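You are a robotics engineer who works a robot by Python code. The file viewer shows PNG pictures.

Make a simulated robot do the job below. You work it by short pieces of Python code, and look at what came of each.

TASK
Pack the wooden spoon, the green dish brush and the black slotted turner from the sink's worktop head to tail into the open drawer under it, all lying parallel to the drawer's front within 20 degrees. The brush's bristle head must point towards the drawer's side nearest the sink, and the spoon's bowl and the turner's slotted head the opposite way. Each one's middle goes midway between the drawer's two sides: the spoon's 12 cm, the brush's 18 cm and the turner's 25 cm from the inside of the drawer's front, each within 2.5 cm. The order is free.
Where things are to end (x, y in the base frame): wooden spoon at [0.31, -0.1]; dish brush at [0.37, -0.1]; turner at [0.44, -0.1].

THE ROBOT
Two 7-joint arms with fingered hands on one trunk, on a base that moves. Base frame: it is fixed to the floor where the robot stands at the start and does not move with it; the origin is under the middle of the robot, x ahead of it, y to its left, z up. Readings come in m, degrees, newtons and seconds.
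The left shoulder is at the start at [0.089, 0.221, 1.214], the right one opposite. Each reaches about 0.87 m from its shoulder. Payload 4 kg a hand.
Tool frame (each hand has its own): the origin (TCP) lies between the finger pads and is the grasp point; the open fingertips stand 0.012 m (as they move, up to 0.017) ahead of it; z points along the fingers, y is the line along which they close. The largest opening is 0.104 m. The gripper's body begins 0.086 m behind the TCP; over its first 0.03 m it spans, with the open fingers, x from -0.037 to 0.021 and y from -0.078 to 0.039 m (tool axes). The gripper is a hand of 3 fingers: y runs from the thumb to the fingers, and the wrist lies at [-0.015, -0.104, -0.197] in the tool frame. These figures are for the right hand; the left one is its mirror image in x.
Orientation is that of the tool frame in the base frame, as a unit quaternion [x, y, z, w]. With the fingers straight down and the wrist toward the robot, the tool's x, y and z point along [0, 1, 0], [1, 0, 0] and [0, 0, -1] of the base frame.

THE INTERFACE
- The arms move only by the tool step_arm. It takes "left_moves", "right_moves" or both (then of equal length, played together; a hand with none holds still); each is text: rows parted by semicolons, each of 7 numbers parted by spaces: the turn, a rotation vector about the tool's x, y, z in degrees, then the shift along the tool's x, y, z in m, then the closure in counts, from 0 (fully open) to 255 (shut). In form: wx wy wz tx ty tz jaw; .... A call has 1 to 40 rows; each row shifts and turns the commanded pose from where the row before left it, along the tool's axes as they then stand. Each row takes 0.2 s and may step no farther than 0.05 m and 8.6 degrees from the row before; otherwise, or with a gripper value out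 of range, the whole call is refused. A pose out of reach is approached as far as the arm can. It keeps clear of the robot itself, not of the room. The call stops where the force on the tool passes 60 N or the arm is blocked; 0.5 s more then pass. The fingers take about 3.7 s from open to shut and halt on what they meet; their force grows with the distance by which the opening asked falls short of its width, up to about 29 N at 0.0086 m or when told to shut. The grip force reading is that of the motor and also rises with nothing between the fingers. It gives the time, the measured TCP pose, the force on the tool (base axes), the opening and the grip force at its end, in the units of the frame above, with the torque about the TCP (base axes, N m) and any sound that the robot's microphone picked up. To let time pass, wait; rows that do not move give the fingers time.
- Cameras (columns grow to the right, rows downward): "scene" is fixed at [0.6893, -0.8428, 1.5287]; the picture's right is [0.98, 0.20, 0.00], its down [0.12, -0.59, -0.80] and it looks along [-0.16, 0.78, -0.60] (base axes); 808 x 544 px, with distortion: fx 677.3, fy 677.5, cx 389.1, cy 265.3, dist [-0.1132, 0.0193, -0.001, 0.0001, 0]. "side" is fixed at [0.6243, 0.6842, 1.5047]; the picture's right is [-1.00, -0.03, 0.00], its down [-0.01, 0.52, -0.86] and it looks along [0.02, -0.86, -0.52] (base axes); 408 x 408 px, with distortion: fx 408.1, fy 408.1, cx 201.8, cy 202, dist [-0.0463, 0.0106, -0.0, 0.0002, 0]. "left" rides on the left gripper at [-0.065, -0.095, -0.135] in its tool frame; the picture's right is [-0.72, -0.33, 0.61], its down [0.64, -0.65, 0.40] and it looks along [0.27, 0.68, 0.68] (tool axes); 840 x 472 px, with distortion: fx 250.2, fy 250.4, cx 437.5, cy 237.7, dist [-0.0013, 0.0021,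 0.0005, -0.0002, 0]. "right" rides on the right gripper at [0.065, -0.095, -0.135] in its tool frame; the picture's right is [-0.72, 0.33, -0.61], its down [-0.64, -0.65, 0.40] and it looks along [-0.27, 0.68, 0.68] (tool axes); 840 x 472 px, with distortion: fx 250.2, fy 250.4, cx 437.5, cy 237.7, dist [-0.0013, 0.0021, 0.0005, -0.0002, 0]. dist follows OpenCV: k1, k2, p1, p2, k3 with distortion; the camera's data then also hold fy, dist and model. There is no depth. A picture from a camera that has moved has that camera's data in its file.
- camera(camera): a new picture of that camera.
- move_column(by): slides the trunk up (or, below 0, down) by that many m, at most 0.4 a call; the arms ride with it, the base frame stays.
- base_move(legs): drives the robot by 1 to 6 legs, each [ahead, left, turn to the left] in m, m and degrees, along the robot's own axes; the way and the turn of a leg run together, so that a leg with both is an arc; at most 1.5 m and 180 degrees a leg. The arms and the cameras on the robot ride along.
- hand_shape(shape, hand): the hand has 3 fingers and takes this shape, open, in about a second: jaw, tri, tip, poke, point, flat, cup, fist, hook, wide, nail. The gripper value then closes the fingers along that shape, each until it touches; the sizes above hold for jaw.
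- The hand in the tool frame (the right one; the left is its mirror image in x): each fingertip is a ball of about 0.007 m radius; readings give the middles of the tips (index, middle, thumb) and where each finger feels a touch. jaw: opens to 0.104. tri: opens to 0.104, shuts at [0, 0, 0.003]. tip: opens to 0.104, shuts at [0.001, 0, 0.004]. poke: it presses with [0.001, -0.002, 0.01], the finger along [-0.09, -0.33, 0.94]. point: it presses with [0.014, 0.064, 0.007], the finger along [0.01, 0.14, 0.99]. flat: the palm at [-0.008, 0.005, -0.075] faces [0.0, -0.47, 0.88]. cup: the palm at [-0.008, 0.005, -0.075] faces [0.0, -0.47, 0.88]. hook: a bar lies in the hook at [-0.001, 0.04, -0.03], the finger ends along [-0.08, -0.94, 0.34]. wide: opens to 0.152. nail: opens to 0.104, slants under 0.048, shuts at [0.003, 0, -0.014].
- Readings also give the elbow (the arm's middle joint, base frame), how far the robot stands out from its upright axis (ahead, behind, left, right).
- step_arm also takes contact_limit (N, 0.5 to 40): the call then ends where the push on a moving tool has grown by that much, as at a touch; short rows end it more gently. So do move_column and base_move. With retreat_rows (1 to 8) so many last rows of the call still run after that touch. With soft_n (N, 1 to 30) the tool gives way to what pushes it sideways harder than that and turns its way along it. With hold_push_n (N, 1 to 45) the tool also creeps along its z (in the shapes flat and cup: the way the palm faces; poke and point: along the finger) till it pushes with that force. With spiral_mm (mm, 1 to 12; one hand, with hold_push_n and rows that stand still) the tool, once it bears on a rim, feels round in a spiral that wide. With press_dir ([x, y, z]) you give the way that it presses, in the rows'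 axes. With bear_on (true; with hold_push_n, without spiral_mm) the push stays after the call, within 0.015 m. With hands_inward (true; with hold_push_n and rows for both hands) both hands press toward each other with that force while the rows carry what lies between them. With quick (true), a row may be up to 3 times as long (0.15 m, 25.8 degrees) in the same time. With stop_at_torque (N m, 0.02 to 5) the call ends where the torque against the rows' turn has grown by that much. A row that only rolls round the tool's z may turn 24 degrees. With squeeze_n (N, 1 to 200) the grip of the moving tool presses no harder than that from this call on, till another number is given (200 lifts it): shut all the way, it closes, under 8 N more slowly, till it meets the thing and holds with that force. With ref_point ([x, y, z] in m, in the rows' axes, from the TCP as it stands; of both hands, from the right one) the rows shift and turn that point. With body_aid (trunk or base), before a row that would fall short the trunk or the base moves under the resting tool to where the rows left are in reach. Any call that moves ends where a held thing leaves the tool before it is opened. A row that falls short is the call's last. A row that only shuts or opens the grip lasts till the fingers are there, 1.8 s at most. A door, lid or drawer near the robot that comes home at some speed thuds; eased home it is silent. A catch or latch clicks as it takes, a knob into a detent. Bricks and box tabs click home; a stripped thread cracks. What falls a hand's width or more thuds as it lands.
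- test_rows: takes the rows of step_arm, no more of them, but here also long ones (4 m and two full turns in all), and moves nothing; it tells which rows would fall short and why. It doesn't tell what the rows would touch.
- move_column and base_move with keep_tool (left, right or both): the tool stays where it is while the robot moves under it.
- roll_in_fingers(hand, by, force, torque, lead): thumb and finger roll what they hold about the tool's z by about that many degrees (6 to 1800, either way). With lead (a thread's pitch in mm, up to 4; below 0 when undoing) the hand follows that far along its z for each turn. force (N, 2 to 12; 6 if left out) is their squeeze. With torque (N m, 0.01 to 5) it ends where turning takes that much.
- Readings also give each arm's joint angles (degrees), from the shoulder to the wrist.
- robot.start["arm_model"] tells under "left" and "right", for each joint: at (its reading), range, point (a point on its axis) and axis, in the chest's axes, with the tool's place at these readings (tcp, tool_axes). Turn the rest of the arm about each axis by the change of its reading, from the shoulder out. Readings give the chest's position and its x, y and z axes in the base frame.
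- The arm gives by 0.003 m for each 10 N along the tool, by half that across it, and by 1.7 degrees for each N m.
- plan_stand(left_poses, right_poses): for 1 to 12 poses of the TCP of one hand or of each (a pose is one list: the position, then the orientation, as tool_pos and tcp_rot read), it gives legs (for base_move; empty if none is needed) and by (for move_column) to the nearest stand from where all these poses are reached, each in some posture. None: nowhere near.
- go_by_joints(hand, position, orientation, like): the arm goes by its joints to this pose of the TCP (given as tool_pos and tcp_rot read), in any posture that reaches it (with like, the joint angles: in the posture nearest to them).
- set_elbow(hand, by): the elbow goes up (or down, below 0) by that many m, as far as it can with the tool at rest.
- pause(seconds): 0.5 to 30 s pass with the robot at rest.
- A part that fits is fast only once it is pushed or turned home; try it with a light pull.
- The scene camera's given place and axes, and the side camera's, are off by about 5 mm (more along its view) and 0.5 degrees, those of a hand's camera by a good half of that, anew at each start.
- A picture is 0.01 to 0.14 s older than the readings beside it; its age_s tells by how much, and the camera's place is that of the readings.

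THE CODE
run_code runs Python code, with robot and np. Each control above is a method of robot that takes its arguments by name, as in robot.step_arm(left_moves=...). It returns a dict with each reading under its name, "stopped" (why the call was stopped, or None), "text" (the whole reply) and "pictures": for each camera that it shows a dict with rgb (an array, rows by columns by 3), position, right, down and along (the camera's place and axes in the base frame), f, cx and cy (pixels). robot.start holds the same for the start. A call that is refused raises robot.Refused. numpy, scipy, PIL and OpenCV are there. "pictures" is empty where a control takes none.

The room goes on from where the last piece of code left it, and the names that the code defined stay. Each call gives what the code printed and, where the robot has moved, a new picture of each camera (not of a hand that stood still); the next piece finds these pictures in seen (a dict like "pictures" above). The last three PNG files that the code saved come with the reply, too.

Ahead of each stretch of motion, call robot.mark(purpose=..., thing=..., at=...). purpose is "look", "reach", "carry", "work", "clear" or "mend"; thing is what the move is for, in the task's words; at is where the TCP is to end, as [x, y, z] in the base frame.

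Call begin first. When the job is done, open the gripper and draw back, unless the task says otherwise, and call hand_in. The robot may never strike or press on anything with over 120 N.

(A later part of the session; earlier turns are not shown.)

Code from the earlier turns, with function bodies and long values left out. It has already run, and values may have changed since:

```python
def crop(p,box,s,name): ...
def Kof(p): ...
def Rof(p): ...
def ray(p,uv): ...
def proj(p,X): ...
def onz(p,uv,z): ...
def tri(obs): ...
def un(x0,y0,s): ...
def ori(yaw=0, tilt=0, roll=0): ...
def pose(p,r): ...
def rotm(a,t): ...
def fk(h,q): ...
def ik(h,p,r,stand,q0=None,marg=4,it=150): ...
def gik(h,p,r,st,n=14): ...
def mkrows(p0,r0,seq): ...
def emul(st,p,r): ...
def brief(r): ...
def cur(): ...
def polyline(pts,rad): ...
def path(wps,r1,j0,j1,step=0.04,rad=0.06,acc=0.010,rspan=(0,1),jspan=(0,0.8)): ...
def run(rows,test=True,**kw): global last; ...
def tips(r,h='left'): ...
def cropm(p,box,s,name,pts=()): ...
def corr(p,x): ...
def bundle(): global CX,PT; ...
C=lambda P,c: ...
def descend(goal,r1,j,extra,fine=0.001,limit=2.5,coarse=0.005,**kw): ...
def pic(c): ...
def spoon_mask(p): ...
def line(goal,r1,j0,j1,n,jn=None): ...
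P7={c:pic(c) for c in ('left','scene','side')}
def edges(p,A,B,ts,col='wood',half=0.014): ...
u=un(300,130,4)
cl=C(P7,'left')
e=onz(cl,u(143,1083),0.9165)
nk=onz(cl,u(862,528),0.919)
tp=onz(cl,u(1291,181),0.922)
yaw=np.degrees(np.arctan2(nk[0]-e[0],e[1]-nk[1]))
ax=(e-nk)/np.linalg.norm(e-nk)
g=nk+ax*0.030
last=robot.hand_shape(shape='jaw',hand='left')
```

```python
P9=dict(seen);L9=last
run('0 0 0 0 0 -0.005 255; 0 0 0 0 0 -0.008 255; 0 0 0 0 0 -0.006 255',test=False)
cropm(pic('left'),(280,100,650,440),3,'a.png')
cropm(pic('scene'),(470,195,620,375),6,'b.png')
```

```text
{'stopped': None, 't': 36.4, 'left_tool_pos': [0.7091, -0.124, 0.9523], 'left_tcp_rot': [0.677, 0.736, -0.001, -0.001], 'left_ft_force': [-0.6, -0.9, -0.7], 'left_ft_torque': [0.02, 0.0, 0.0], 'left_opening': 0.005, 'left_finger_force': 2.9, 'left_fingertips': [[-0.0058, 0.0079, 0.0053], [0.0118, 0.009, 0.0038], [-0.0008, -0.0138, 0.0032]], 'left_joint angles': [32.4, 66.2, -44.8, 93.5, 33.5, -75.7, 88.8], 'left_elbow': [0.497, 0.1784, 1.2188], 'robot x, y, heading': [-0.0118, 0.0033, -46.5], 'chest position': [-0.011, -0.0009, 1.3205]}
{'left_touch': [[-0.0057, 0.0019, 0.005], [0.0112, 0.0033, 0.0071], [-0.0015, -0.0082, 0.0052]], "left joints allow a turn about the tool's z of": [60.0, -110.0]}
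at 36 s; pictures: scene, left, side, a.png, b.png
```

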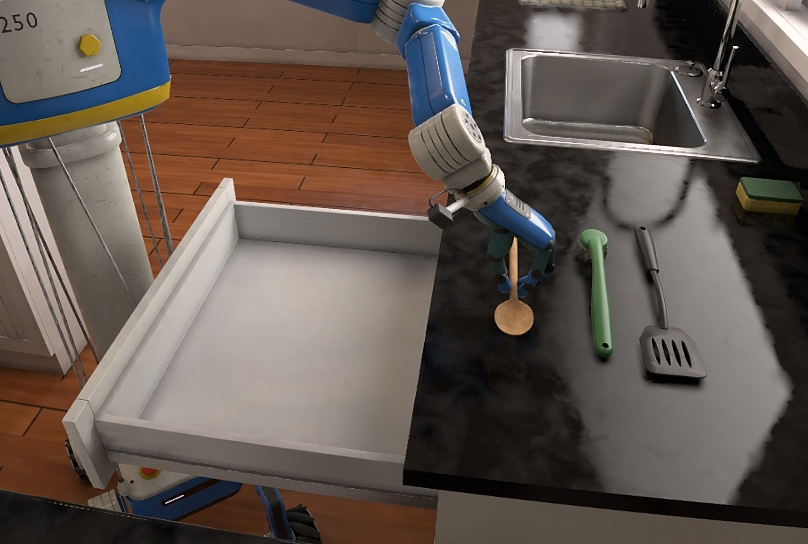

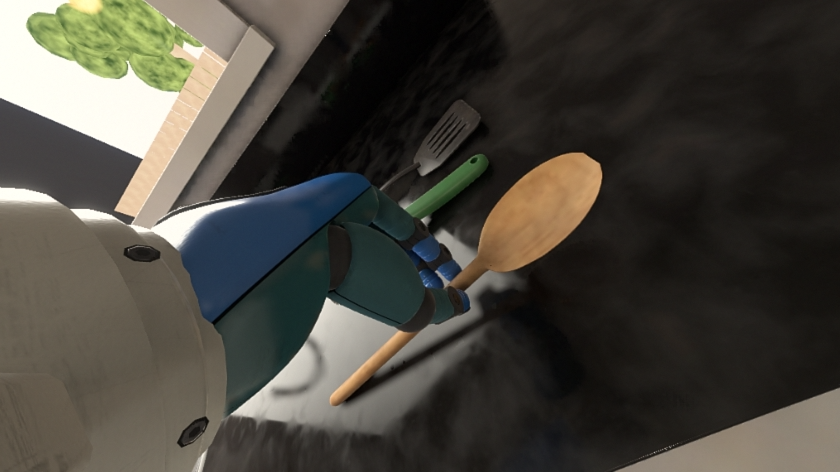

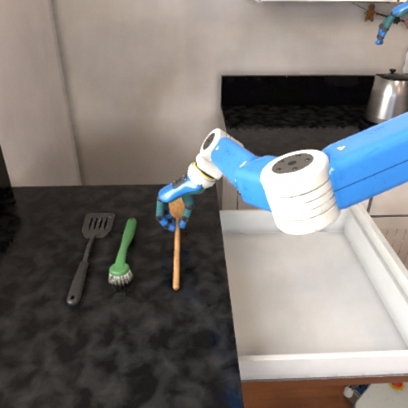

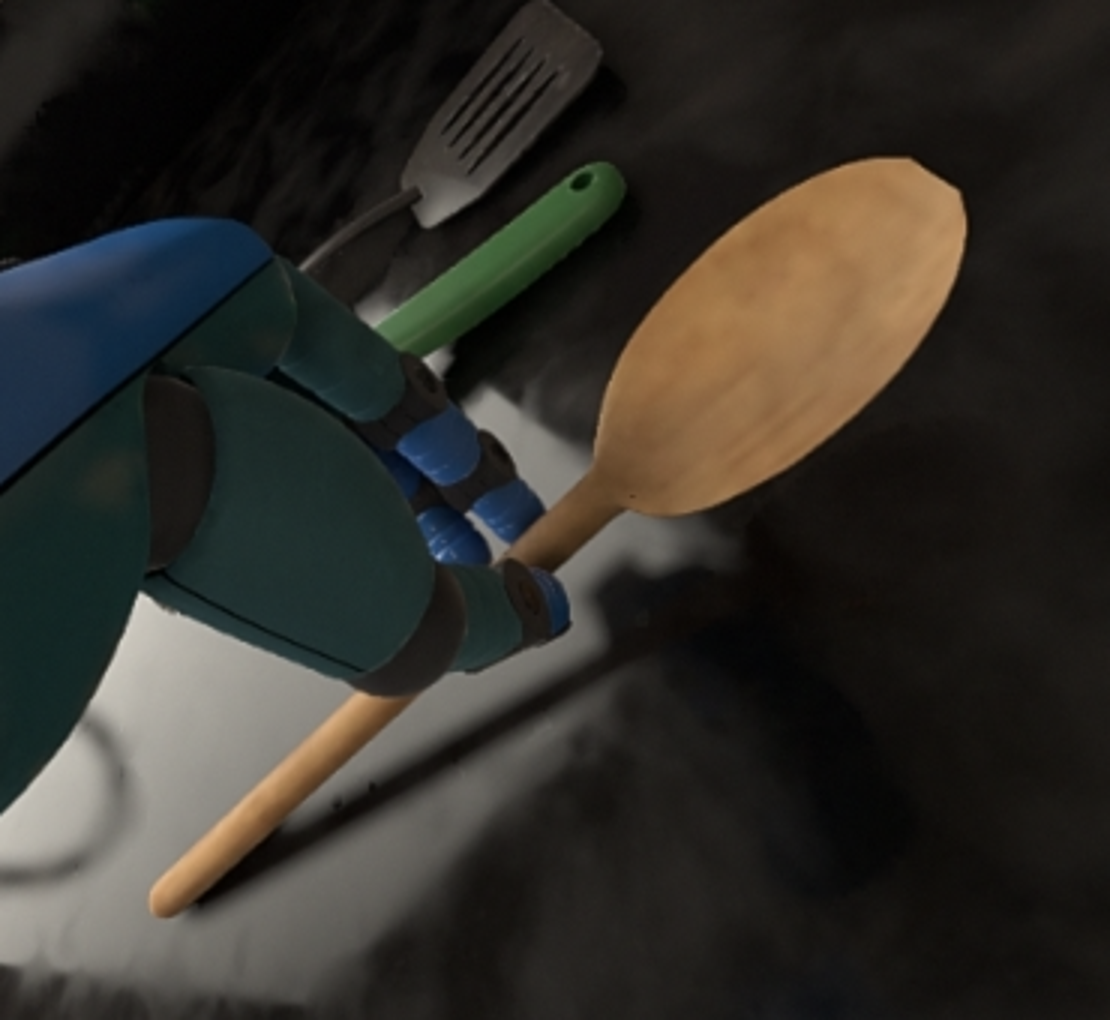

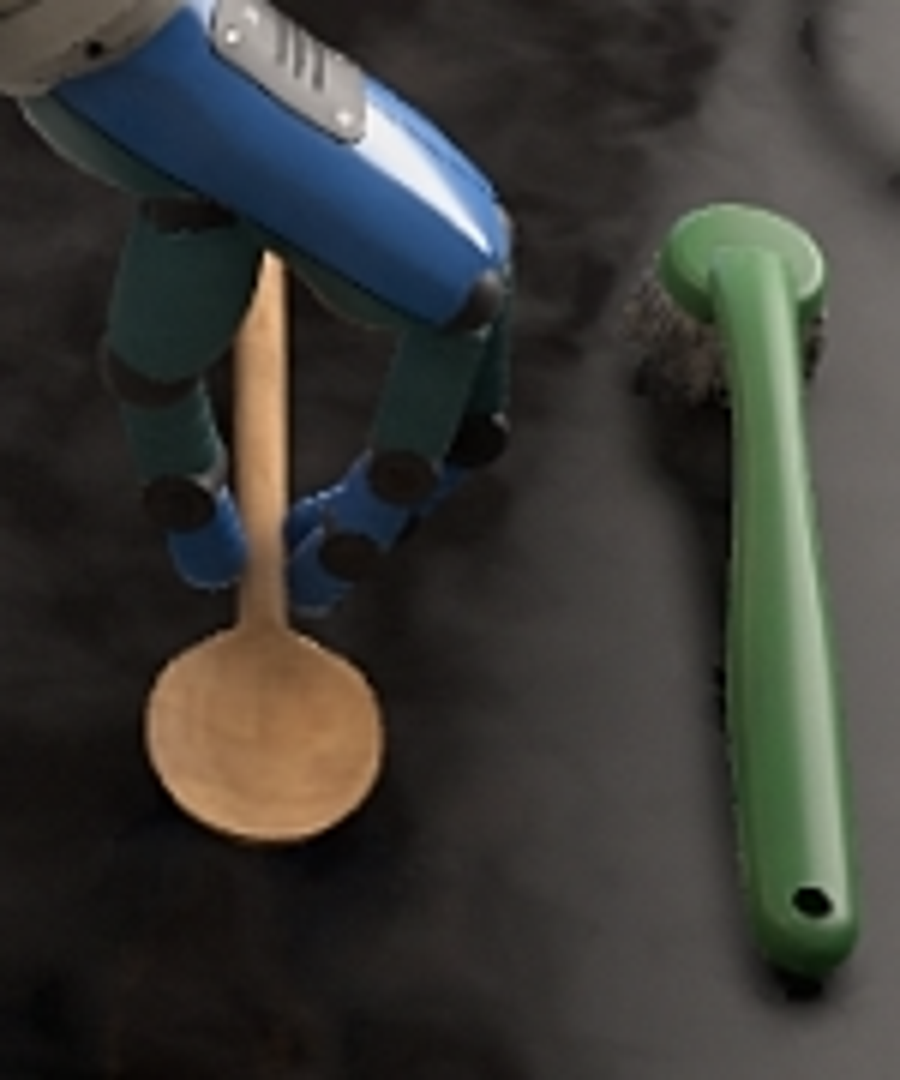

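```python
P10=dict(seen);L10=last
robot.mark(purpose='mend',thing='wooden spoon',at=[0.706,-0.096,0.922])
run('0 0 0 0 0 0.008 255; 0 0 0 0 0 0.009 255; 0 0 0 0 0 0.007 255; 0 0 0 0 0 0.005 255',test=False)
run('0 0 0 0 0 0 195',test=False)
cropm(pic('left'),(280,100,650,440),3,'a.png')
cropm(pic('scene'),(470,195,620,375),6,'b.png')
```

```text
{'stopped': 'stopped in row 2 (left hand): the held thing left the tool; the commanded pose is now the measured one', 't': 37.1, 'left_tool_pos': [0.7086, -0.1244, 0.9388], 'left_tcp_rot': [0.677, 0.736, -0.001, -0.001], 'left_ft_force': [0.8, 0.2, -0.7], 'left_ft_torque': [0.02, -0.04, -0.02], 'left_opening': 0.0, 'left_finger_force': 3.5, 'left_fingertips': [[-0.0055, 0.0043, 0.0046], [0.0113, 0.0044, 0.0036], [0.0001, -0.0081, 0.0028]], 'left_joint angles': [32.0, 64.8, -45.4, 92.0, 32.2, -74.6, 89.0], 'left_elbow': [0.4954, 0.1777, 1.2127], 'robot x, y, heading': [-0.0118, 0.0033, -46.5], 'chest position': [-0.0115, 0.0001, 1.3208]}
{"left joints allow a turn about the tool's z of": [60.0, -100.0], 'stopped in row 2 (left hand)': 'the held thing left the tool; the commanded pose is now the measured one'}
{'stopped': None, 't': 38.1, 'left_tool_pos': [0.7084, -0.1245, 0.9391], 'left_tcp_rot': [0.677, 0.736, -0.001, -0.001], 'left_ft_force': [-0.2, 0.1, -0.6], 'left_ft_torque': [0.01, -0.01, 0.0], 'left_opening': 0.0252, 'left_finger_force': 0.0, 'left_fingertips': [[-0.0067, 0.0194, 0.004], [0.0103, 0.0198, 0.0035], [0.0, -0.0202, 0.0021]], 'left_joint angles': [32.0, 64.8, -45.4, 92.0, 32.2, -74.6, 89.1], 'left_elbow': [0.4954, 0.1777, 1.2127], 'robot x, y, heading': [-0.0118, 0.0033, -46.5], 'chest position': [-0.0118, 0.0002, 1.3208]}
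{'left_mean force': [0.06, 0.08, -0.21], 'right_mean force': [-0.22, -0.13, -0.22], "left joints allow a turn about the tool's z of": [60.0, -100.0]}
at 38 s; pictures: scene, left, side, a.png, b.png
```

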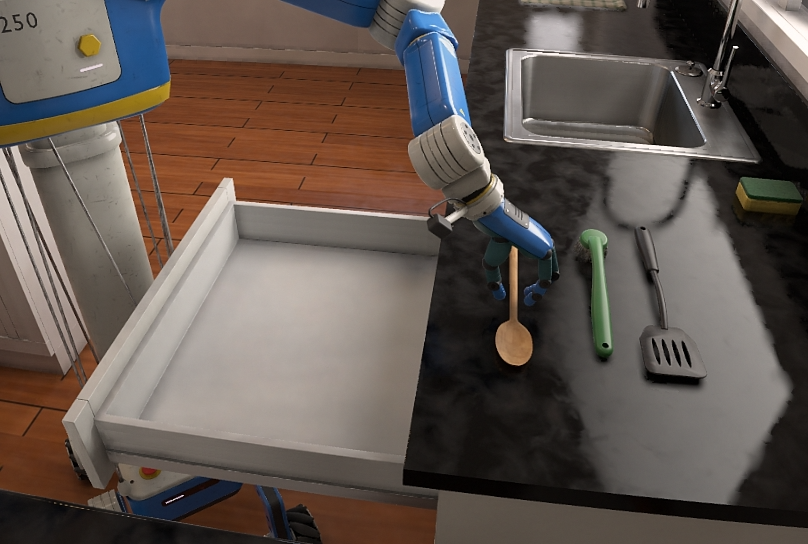

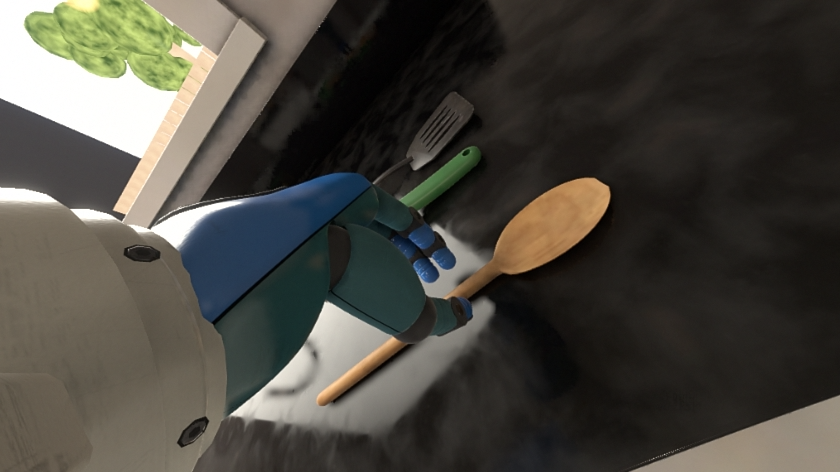

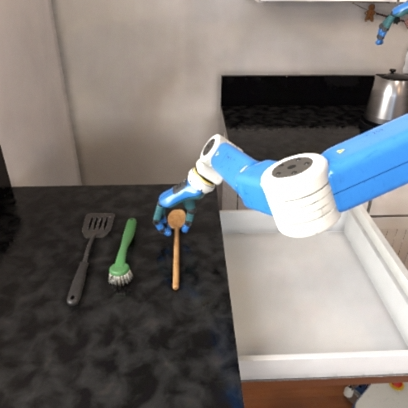

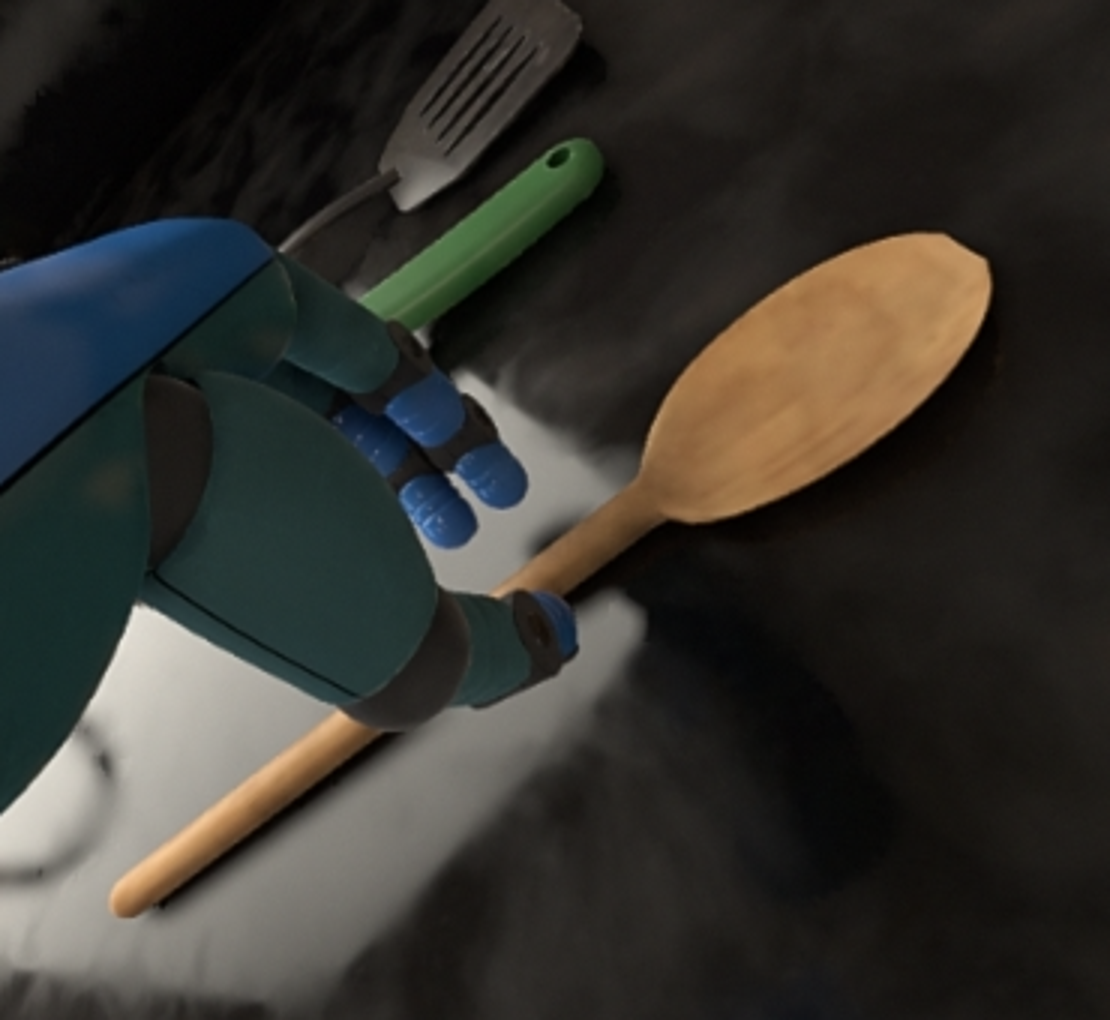

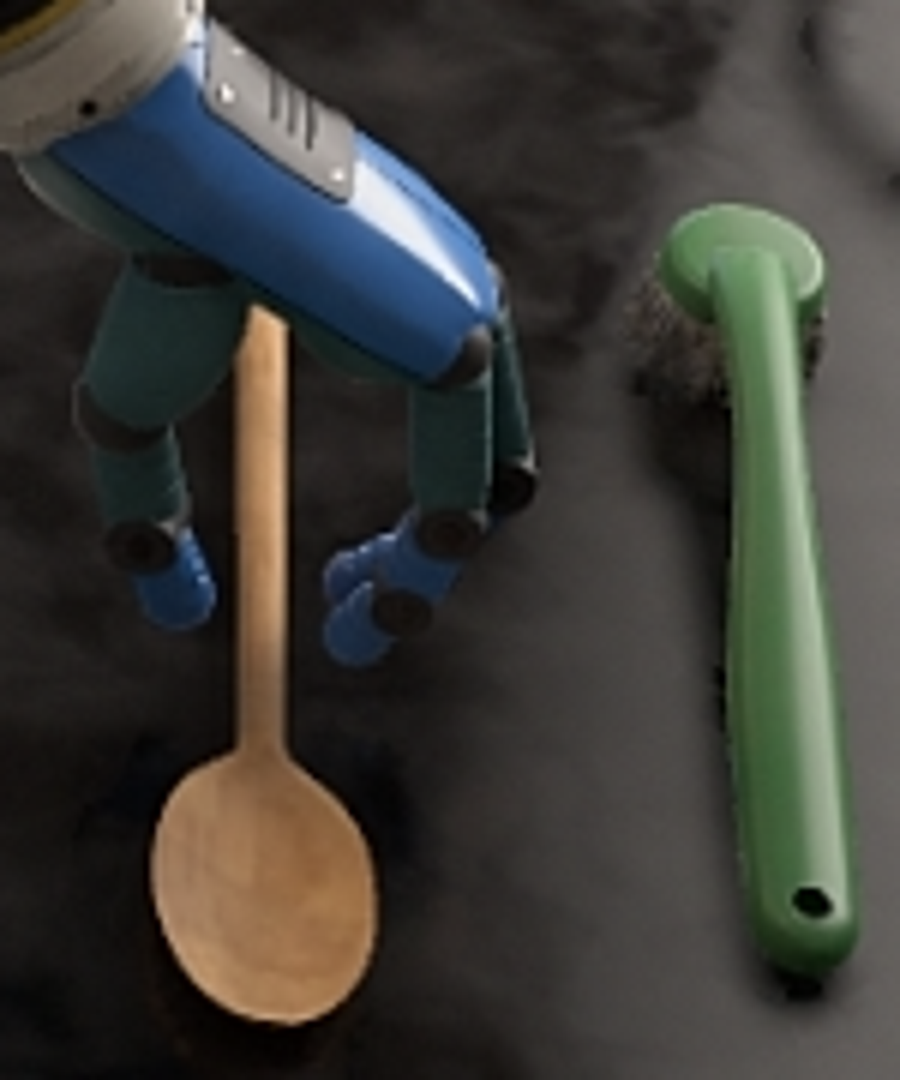

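```python
P11={c:pic(c) for c in ('left','scene','side')}
u=un(280,100,3);cl=C(P11,'left')
e=onz(cl,u(131,897),0.9165);nk=onz(cl,u(653,499),0.919);tp=onz(cl,u(967,246),0.922);yaw=np.degrees(np.arctan2(nk[0]-e[0],e[1]-nk[1]));print(e,nk,tp,yaw)
ax=(e-nk)/np.linalg.norm(e-nk);g=nk+ax*0.061;print(g)
robot.mark(purpose='mend',thing='wooden spoon',at=[float(g[0]),float(g[1]),0.922])
run(line([g[0]+0.002,g[1],0.9226],ori(yaw,3),195,195,6)+'; 0 0 0 0 0 0 255; 0 0 0 0 0 0 255',squeeze_n=2)
def snap():
    P={c:pic(c) for c in ('left','scene','side')}
    cropm(P['left'],(260,70,700,440),3,'a.png');return P
P12=snap();L12=last
cropm(P12['scene'],(470,195,620,375),6,'b.png')
```

```text
[0.69626096 0.05278399 0.9165    ] [ 0.70916292 -0.15646041  0.919     ] [ 0.71565704 -0.23979605  0.922     ] 3.528378999260932
[ 0.70540907 -0.09558037  0.91827262]
{'stopped': None, 't': 41.6, 'left_tool_pos': [0.7072, -0.0963, 0.9235], 'left_tcp_rot': [0.685, 0.728, 0.018, 0.017], 'left_ft_force': [-0.3, -0.4, 1.0], 'left_ft_torque': [-0.01, 0.01, 0.0], 'left_opening': 0.0087, 'left_finger_force': 2.3, 'left_fingertips': [[-0.0061, 0.0081, 0.0038], [0.0108, 0.0096, 0.0036], [-0.0004, -0.0154, 0.0032]], 'left_joint angles': [27.0, 67.5, -45.6, 95.0, 27.5, -70.9, 91.9], 'left_elbow': [0.4863, 0.2001, 1.2115], 'robot x, y, heading': [-0.0118, 0.0033, -46.5], 'chest position': [-0.0123, -0.0021, 1.3207]}
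{'left_mean force': [-0.28, -0.4, 0.98], 'left_touch': [[-0.0055, 0.0027, 0.0035], [0.0109, 0.0033, 0.0049], [-0.0006, -0.0093, 0.0054]], 'right_mean force': [-0.28, -0.05, -0.06], "left joints allow a turn about the tool's z of": [50.0, -120.0]}
at 42 s; pictures: scene, left, side, a.png, b.png
```

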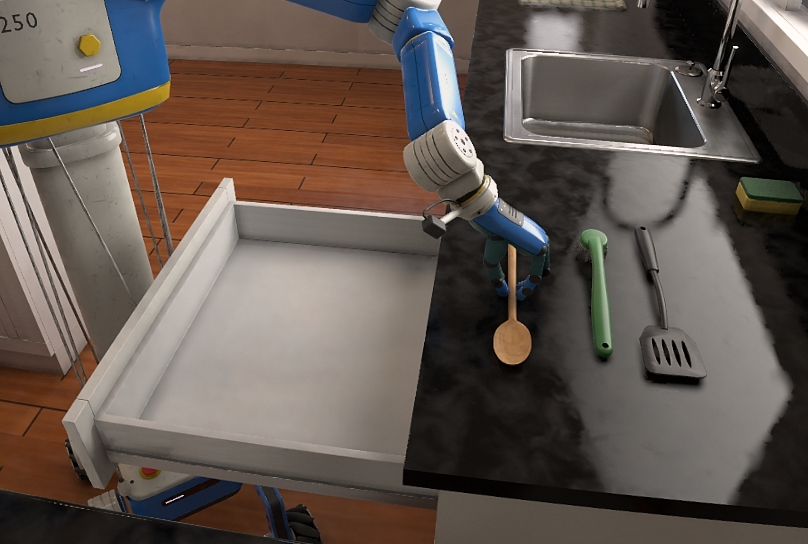

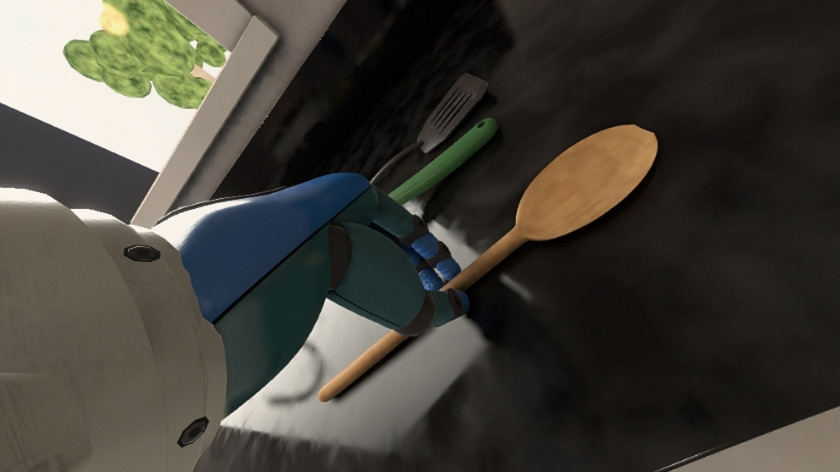

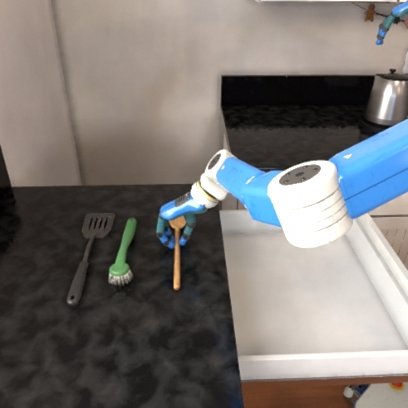

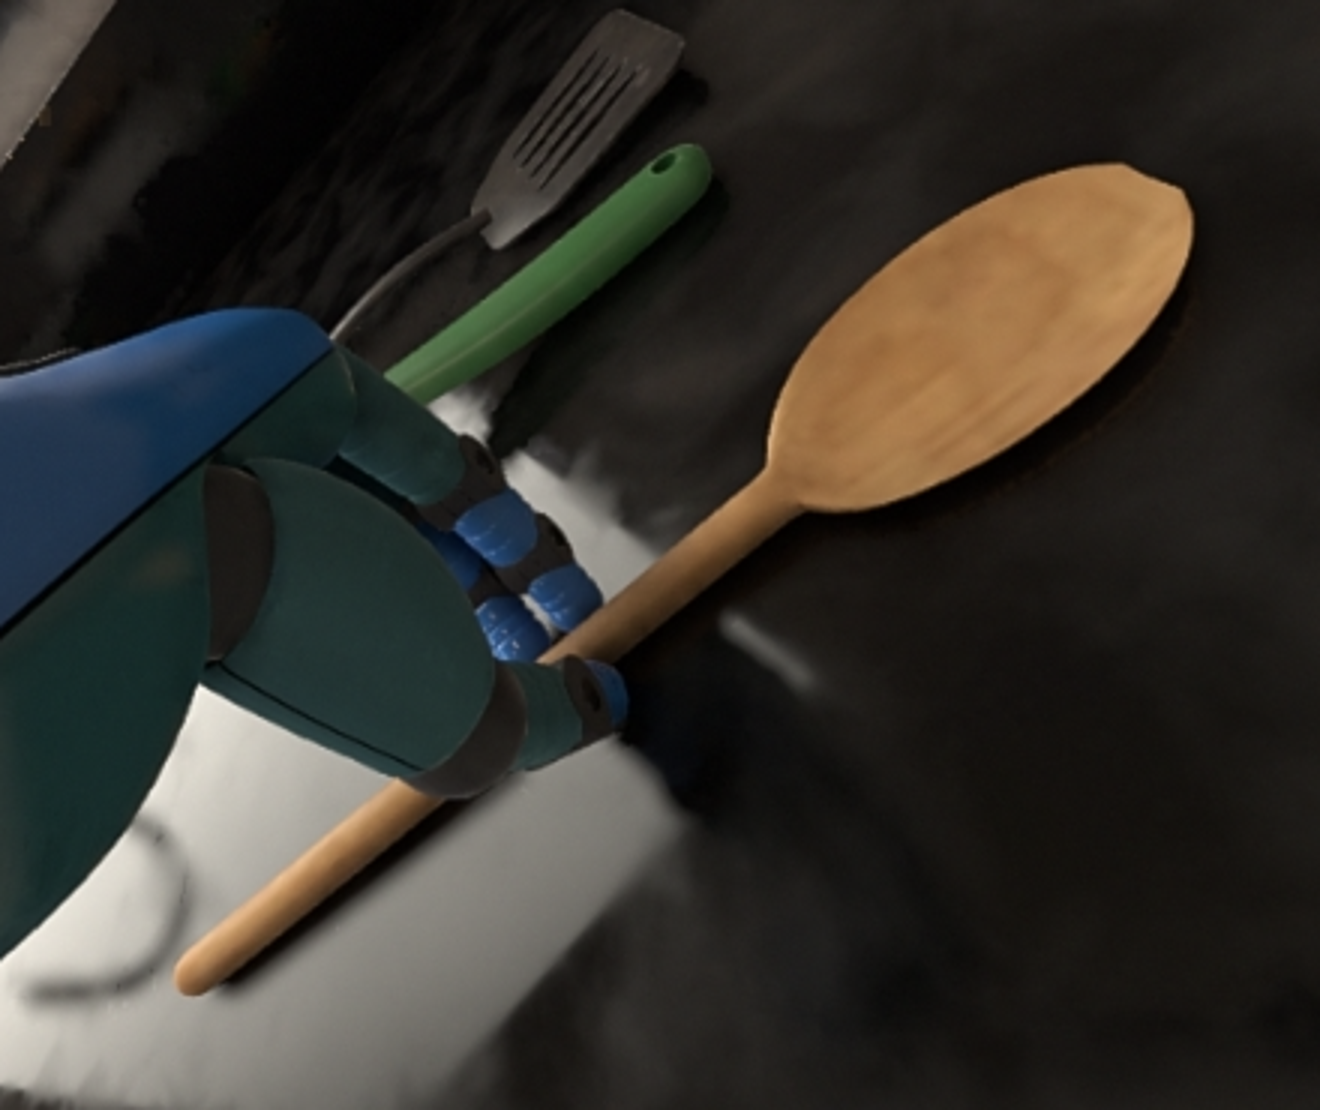

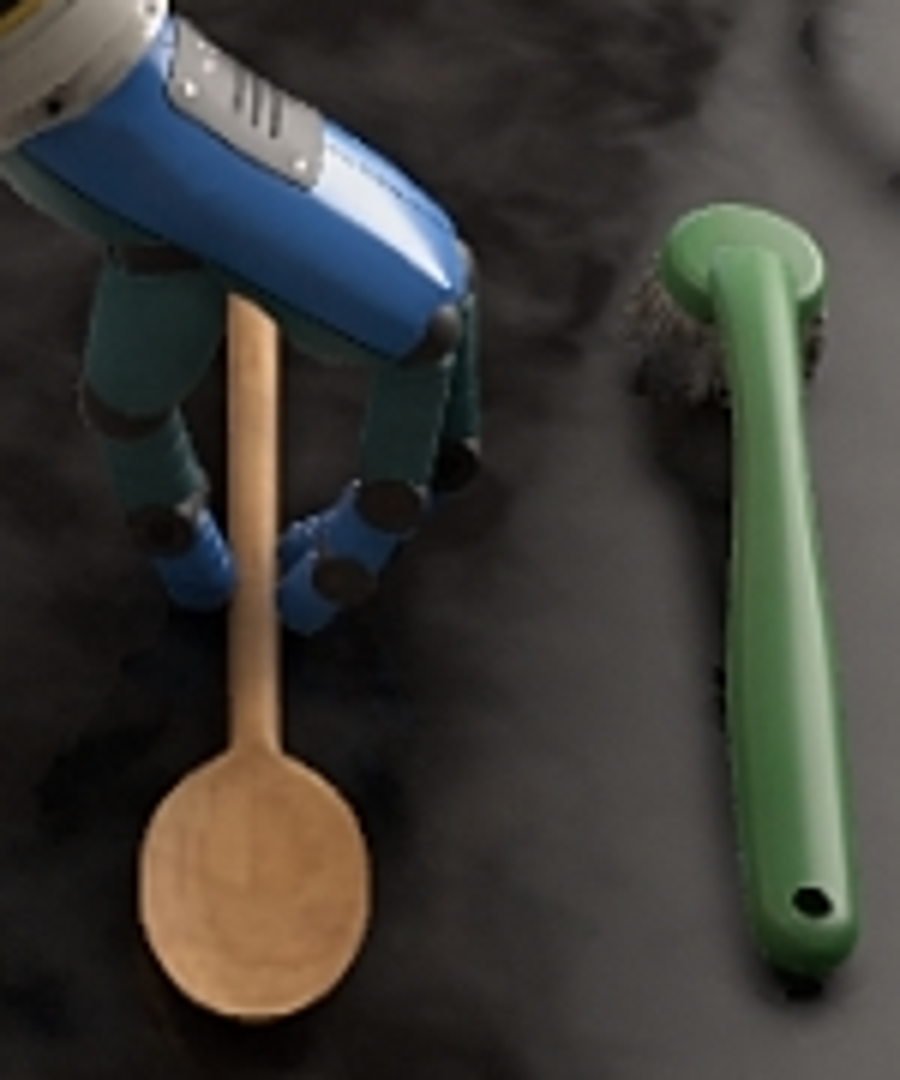

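```python
run('0 0 0 0 0 0 255; '*4+'0 0 0 0 0 0 255',test=False,hold_push_n=4)
P13=snap();L13=last
cropm(P13['scene'],(470,195,620,375),6,'b.png')
```

```text
{'stopped': None, 't': 42.8, 'left_tool_pos': [0.7072, -0.0963, 0.9233], 'left_tcp_rot': [0.685, 0.728, 0.018, 0.018], 'left_ft_force': [0.0, 0.0, 4.3], 'left_ft_torque': [0.0, 0.08, -0.02], 'left_opening': 0.0088, 'left_finger_force': 2.1, 'left_fingertips': [[-0.0061, 0.0081, 0.0038], [0.0108, 0.0096, 0.0036], [-0.0004, -0.0154, 0.0032]], 'left_joint angles': [27.0, 67.4, -45.6, 94.8, 27.5, -70.7, 91.8], 'left_elbow': [0.4863, 0.2001, 1.2115], 'robot x, y, heading': [-0.0118, 0.0033, -46.5], 'chest position': [-0.0125, -0.0015, 1.3203]}
{'left_mean force': [-0.45, -0.81, 3.3], 'left_touch': [[-0.0057, 0.0034, 0.0048], [0.01, 0.0033, 0.0039], [-0.0021, -0.0142, 0.0086]], 'right_mean force': [0.01, -0.03, 0.01], "left joints allow a turn about the tool's z of": [50.0, -120.0]}
at 43 s; pictures: scene, side, a.png, b.png
```

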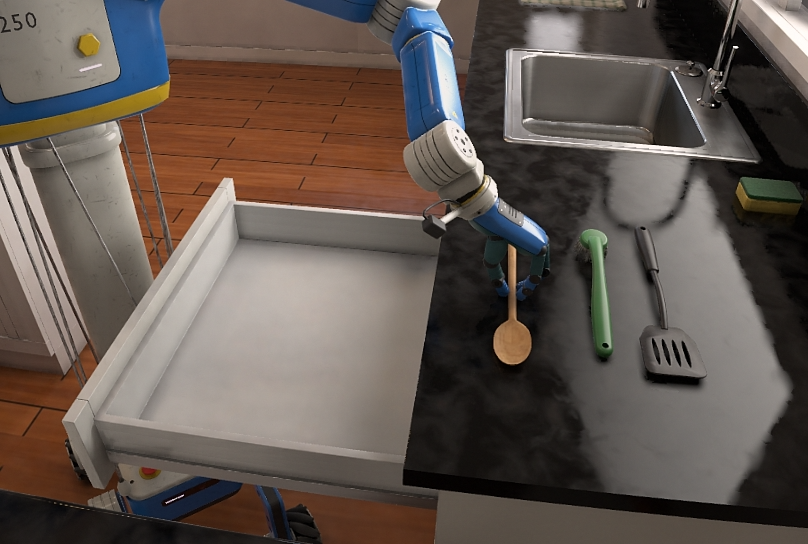

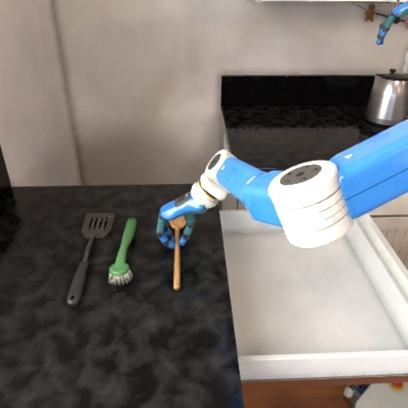

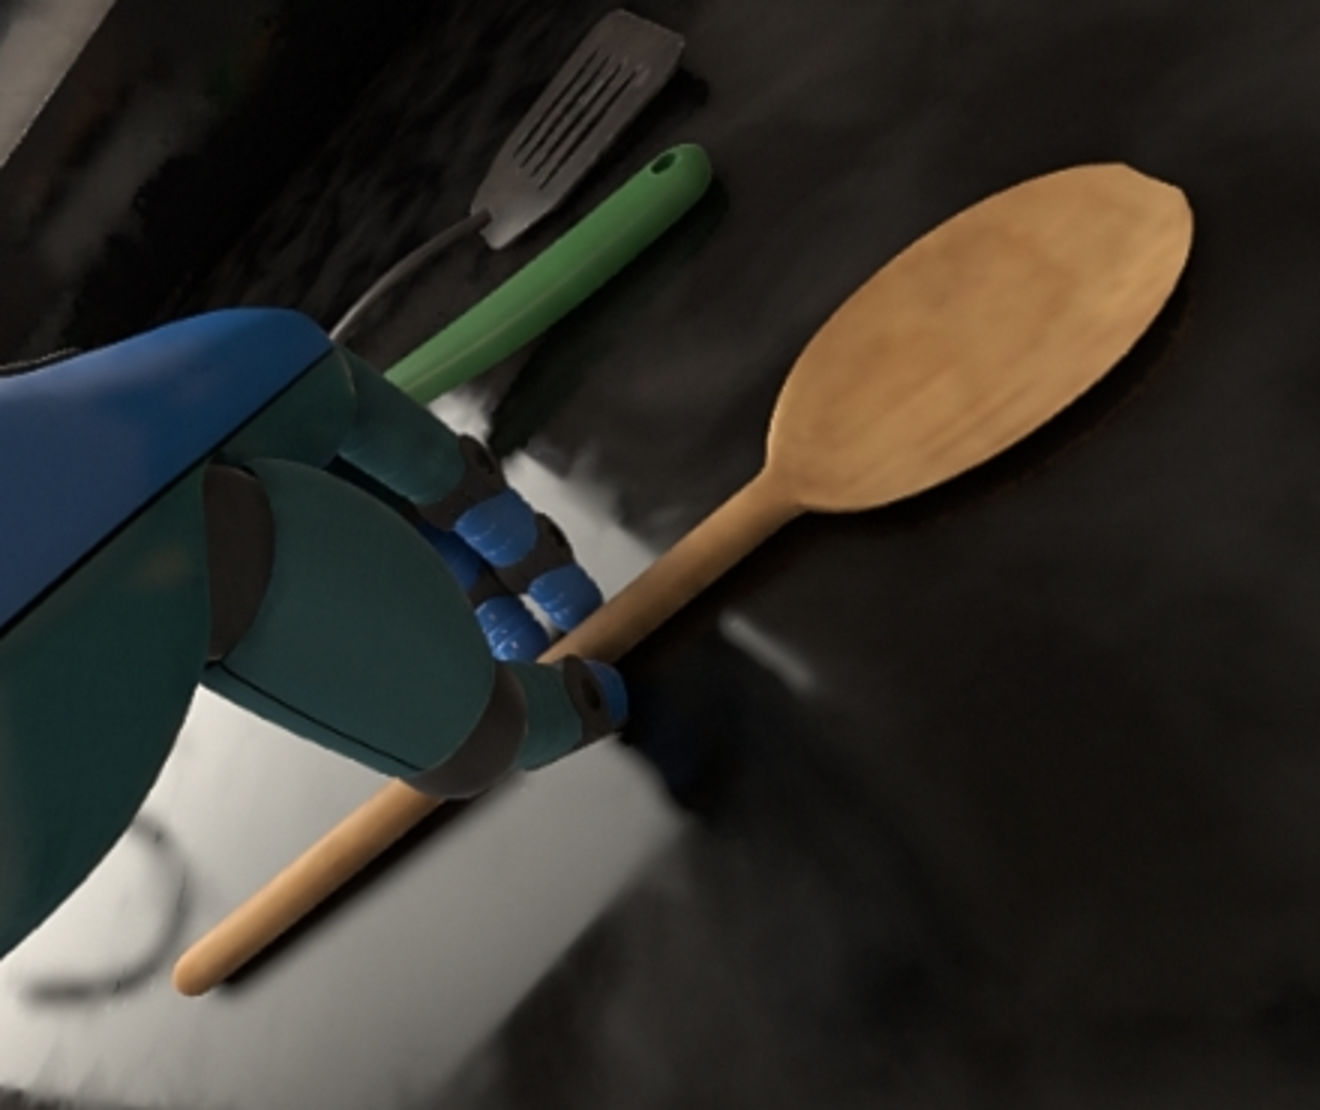

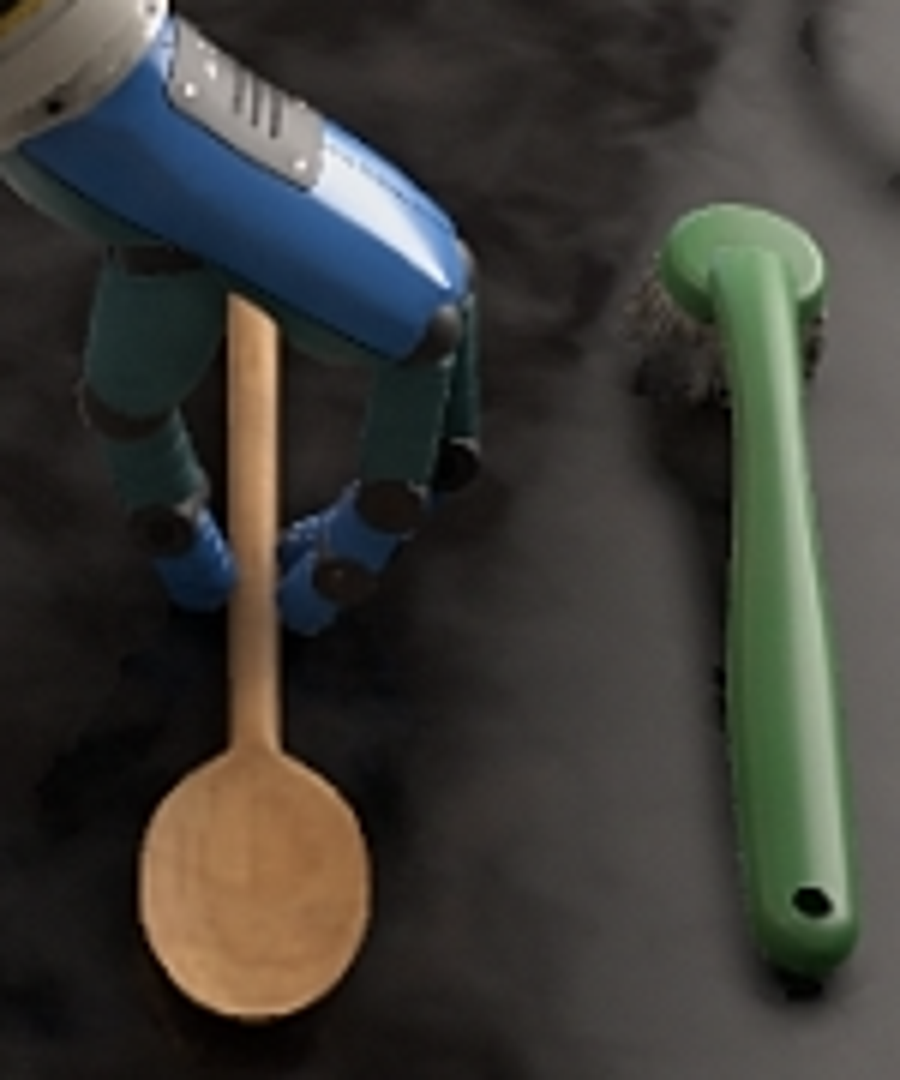

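```python
robot.mark(purpose='carry',thing='wooden spoon',at=[0.316,-0.108,0.78])
p,r=cur()
seq=[(p+[0,0,0.004],r,255),(p+[-0.006,0,0.008],r,255),(p+[-0.024,-0.001,0.010],r,255),(p+[-0.046,-0.002,0.010],r,255),(p+[-0.06,-0.003,0.010],r,255)]
run(mkrows(p,r,seq),test=False)
P14=snap();L14=last
cropm(P14['scene'],(400,195,570,375),6,'b.png')
```

```text
{'stopped': 'stopped in row 5 (left hand): the held thing left the tool; the commanded pose is now the measured one', 't': 44.0, 'left_tool_pos': [0.6597, -0.0977, 0.932], 'left_tcp_rot': [0.685, 0.728, 0.02, 0.019], 'left_ft_force': [0.4, -0.2, 0.4], 'left_ft_torque': [0.03, 0.0, 0.02], 'left_opening': 0.0072, 'left_finger_force': 1.6, 'left_fingertips': [[-0.0061, 0.0073, 0.0038], [0.0104, 0.0082, 0.003], [-0.0001, -0.0122, 0.0019]], 'left_joint angles': [24.1, 68.8, -45.0, 105.5, 25.2, -77.6, 97.2], 'left_elbow': [0.4802, 0.2137, 1.212], 'robot x, y, heading': [-0.0117, 0.0033, -46.5], 'chest position': [-0.0121, -0.0002, 1.3199]}
{'left_touch': [[-0.007, 0.0055, 0.0101], None, None], "left joints allow a turn about the tool's z of": [60.0, -100.0], 'stopped in row 5 (left hand)': 'the held thing left the tool; the commanded pose is now the measured one'}
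at 44 s; pictures: scene, left, side, a.png, b.png
```

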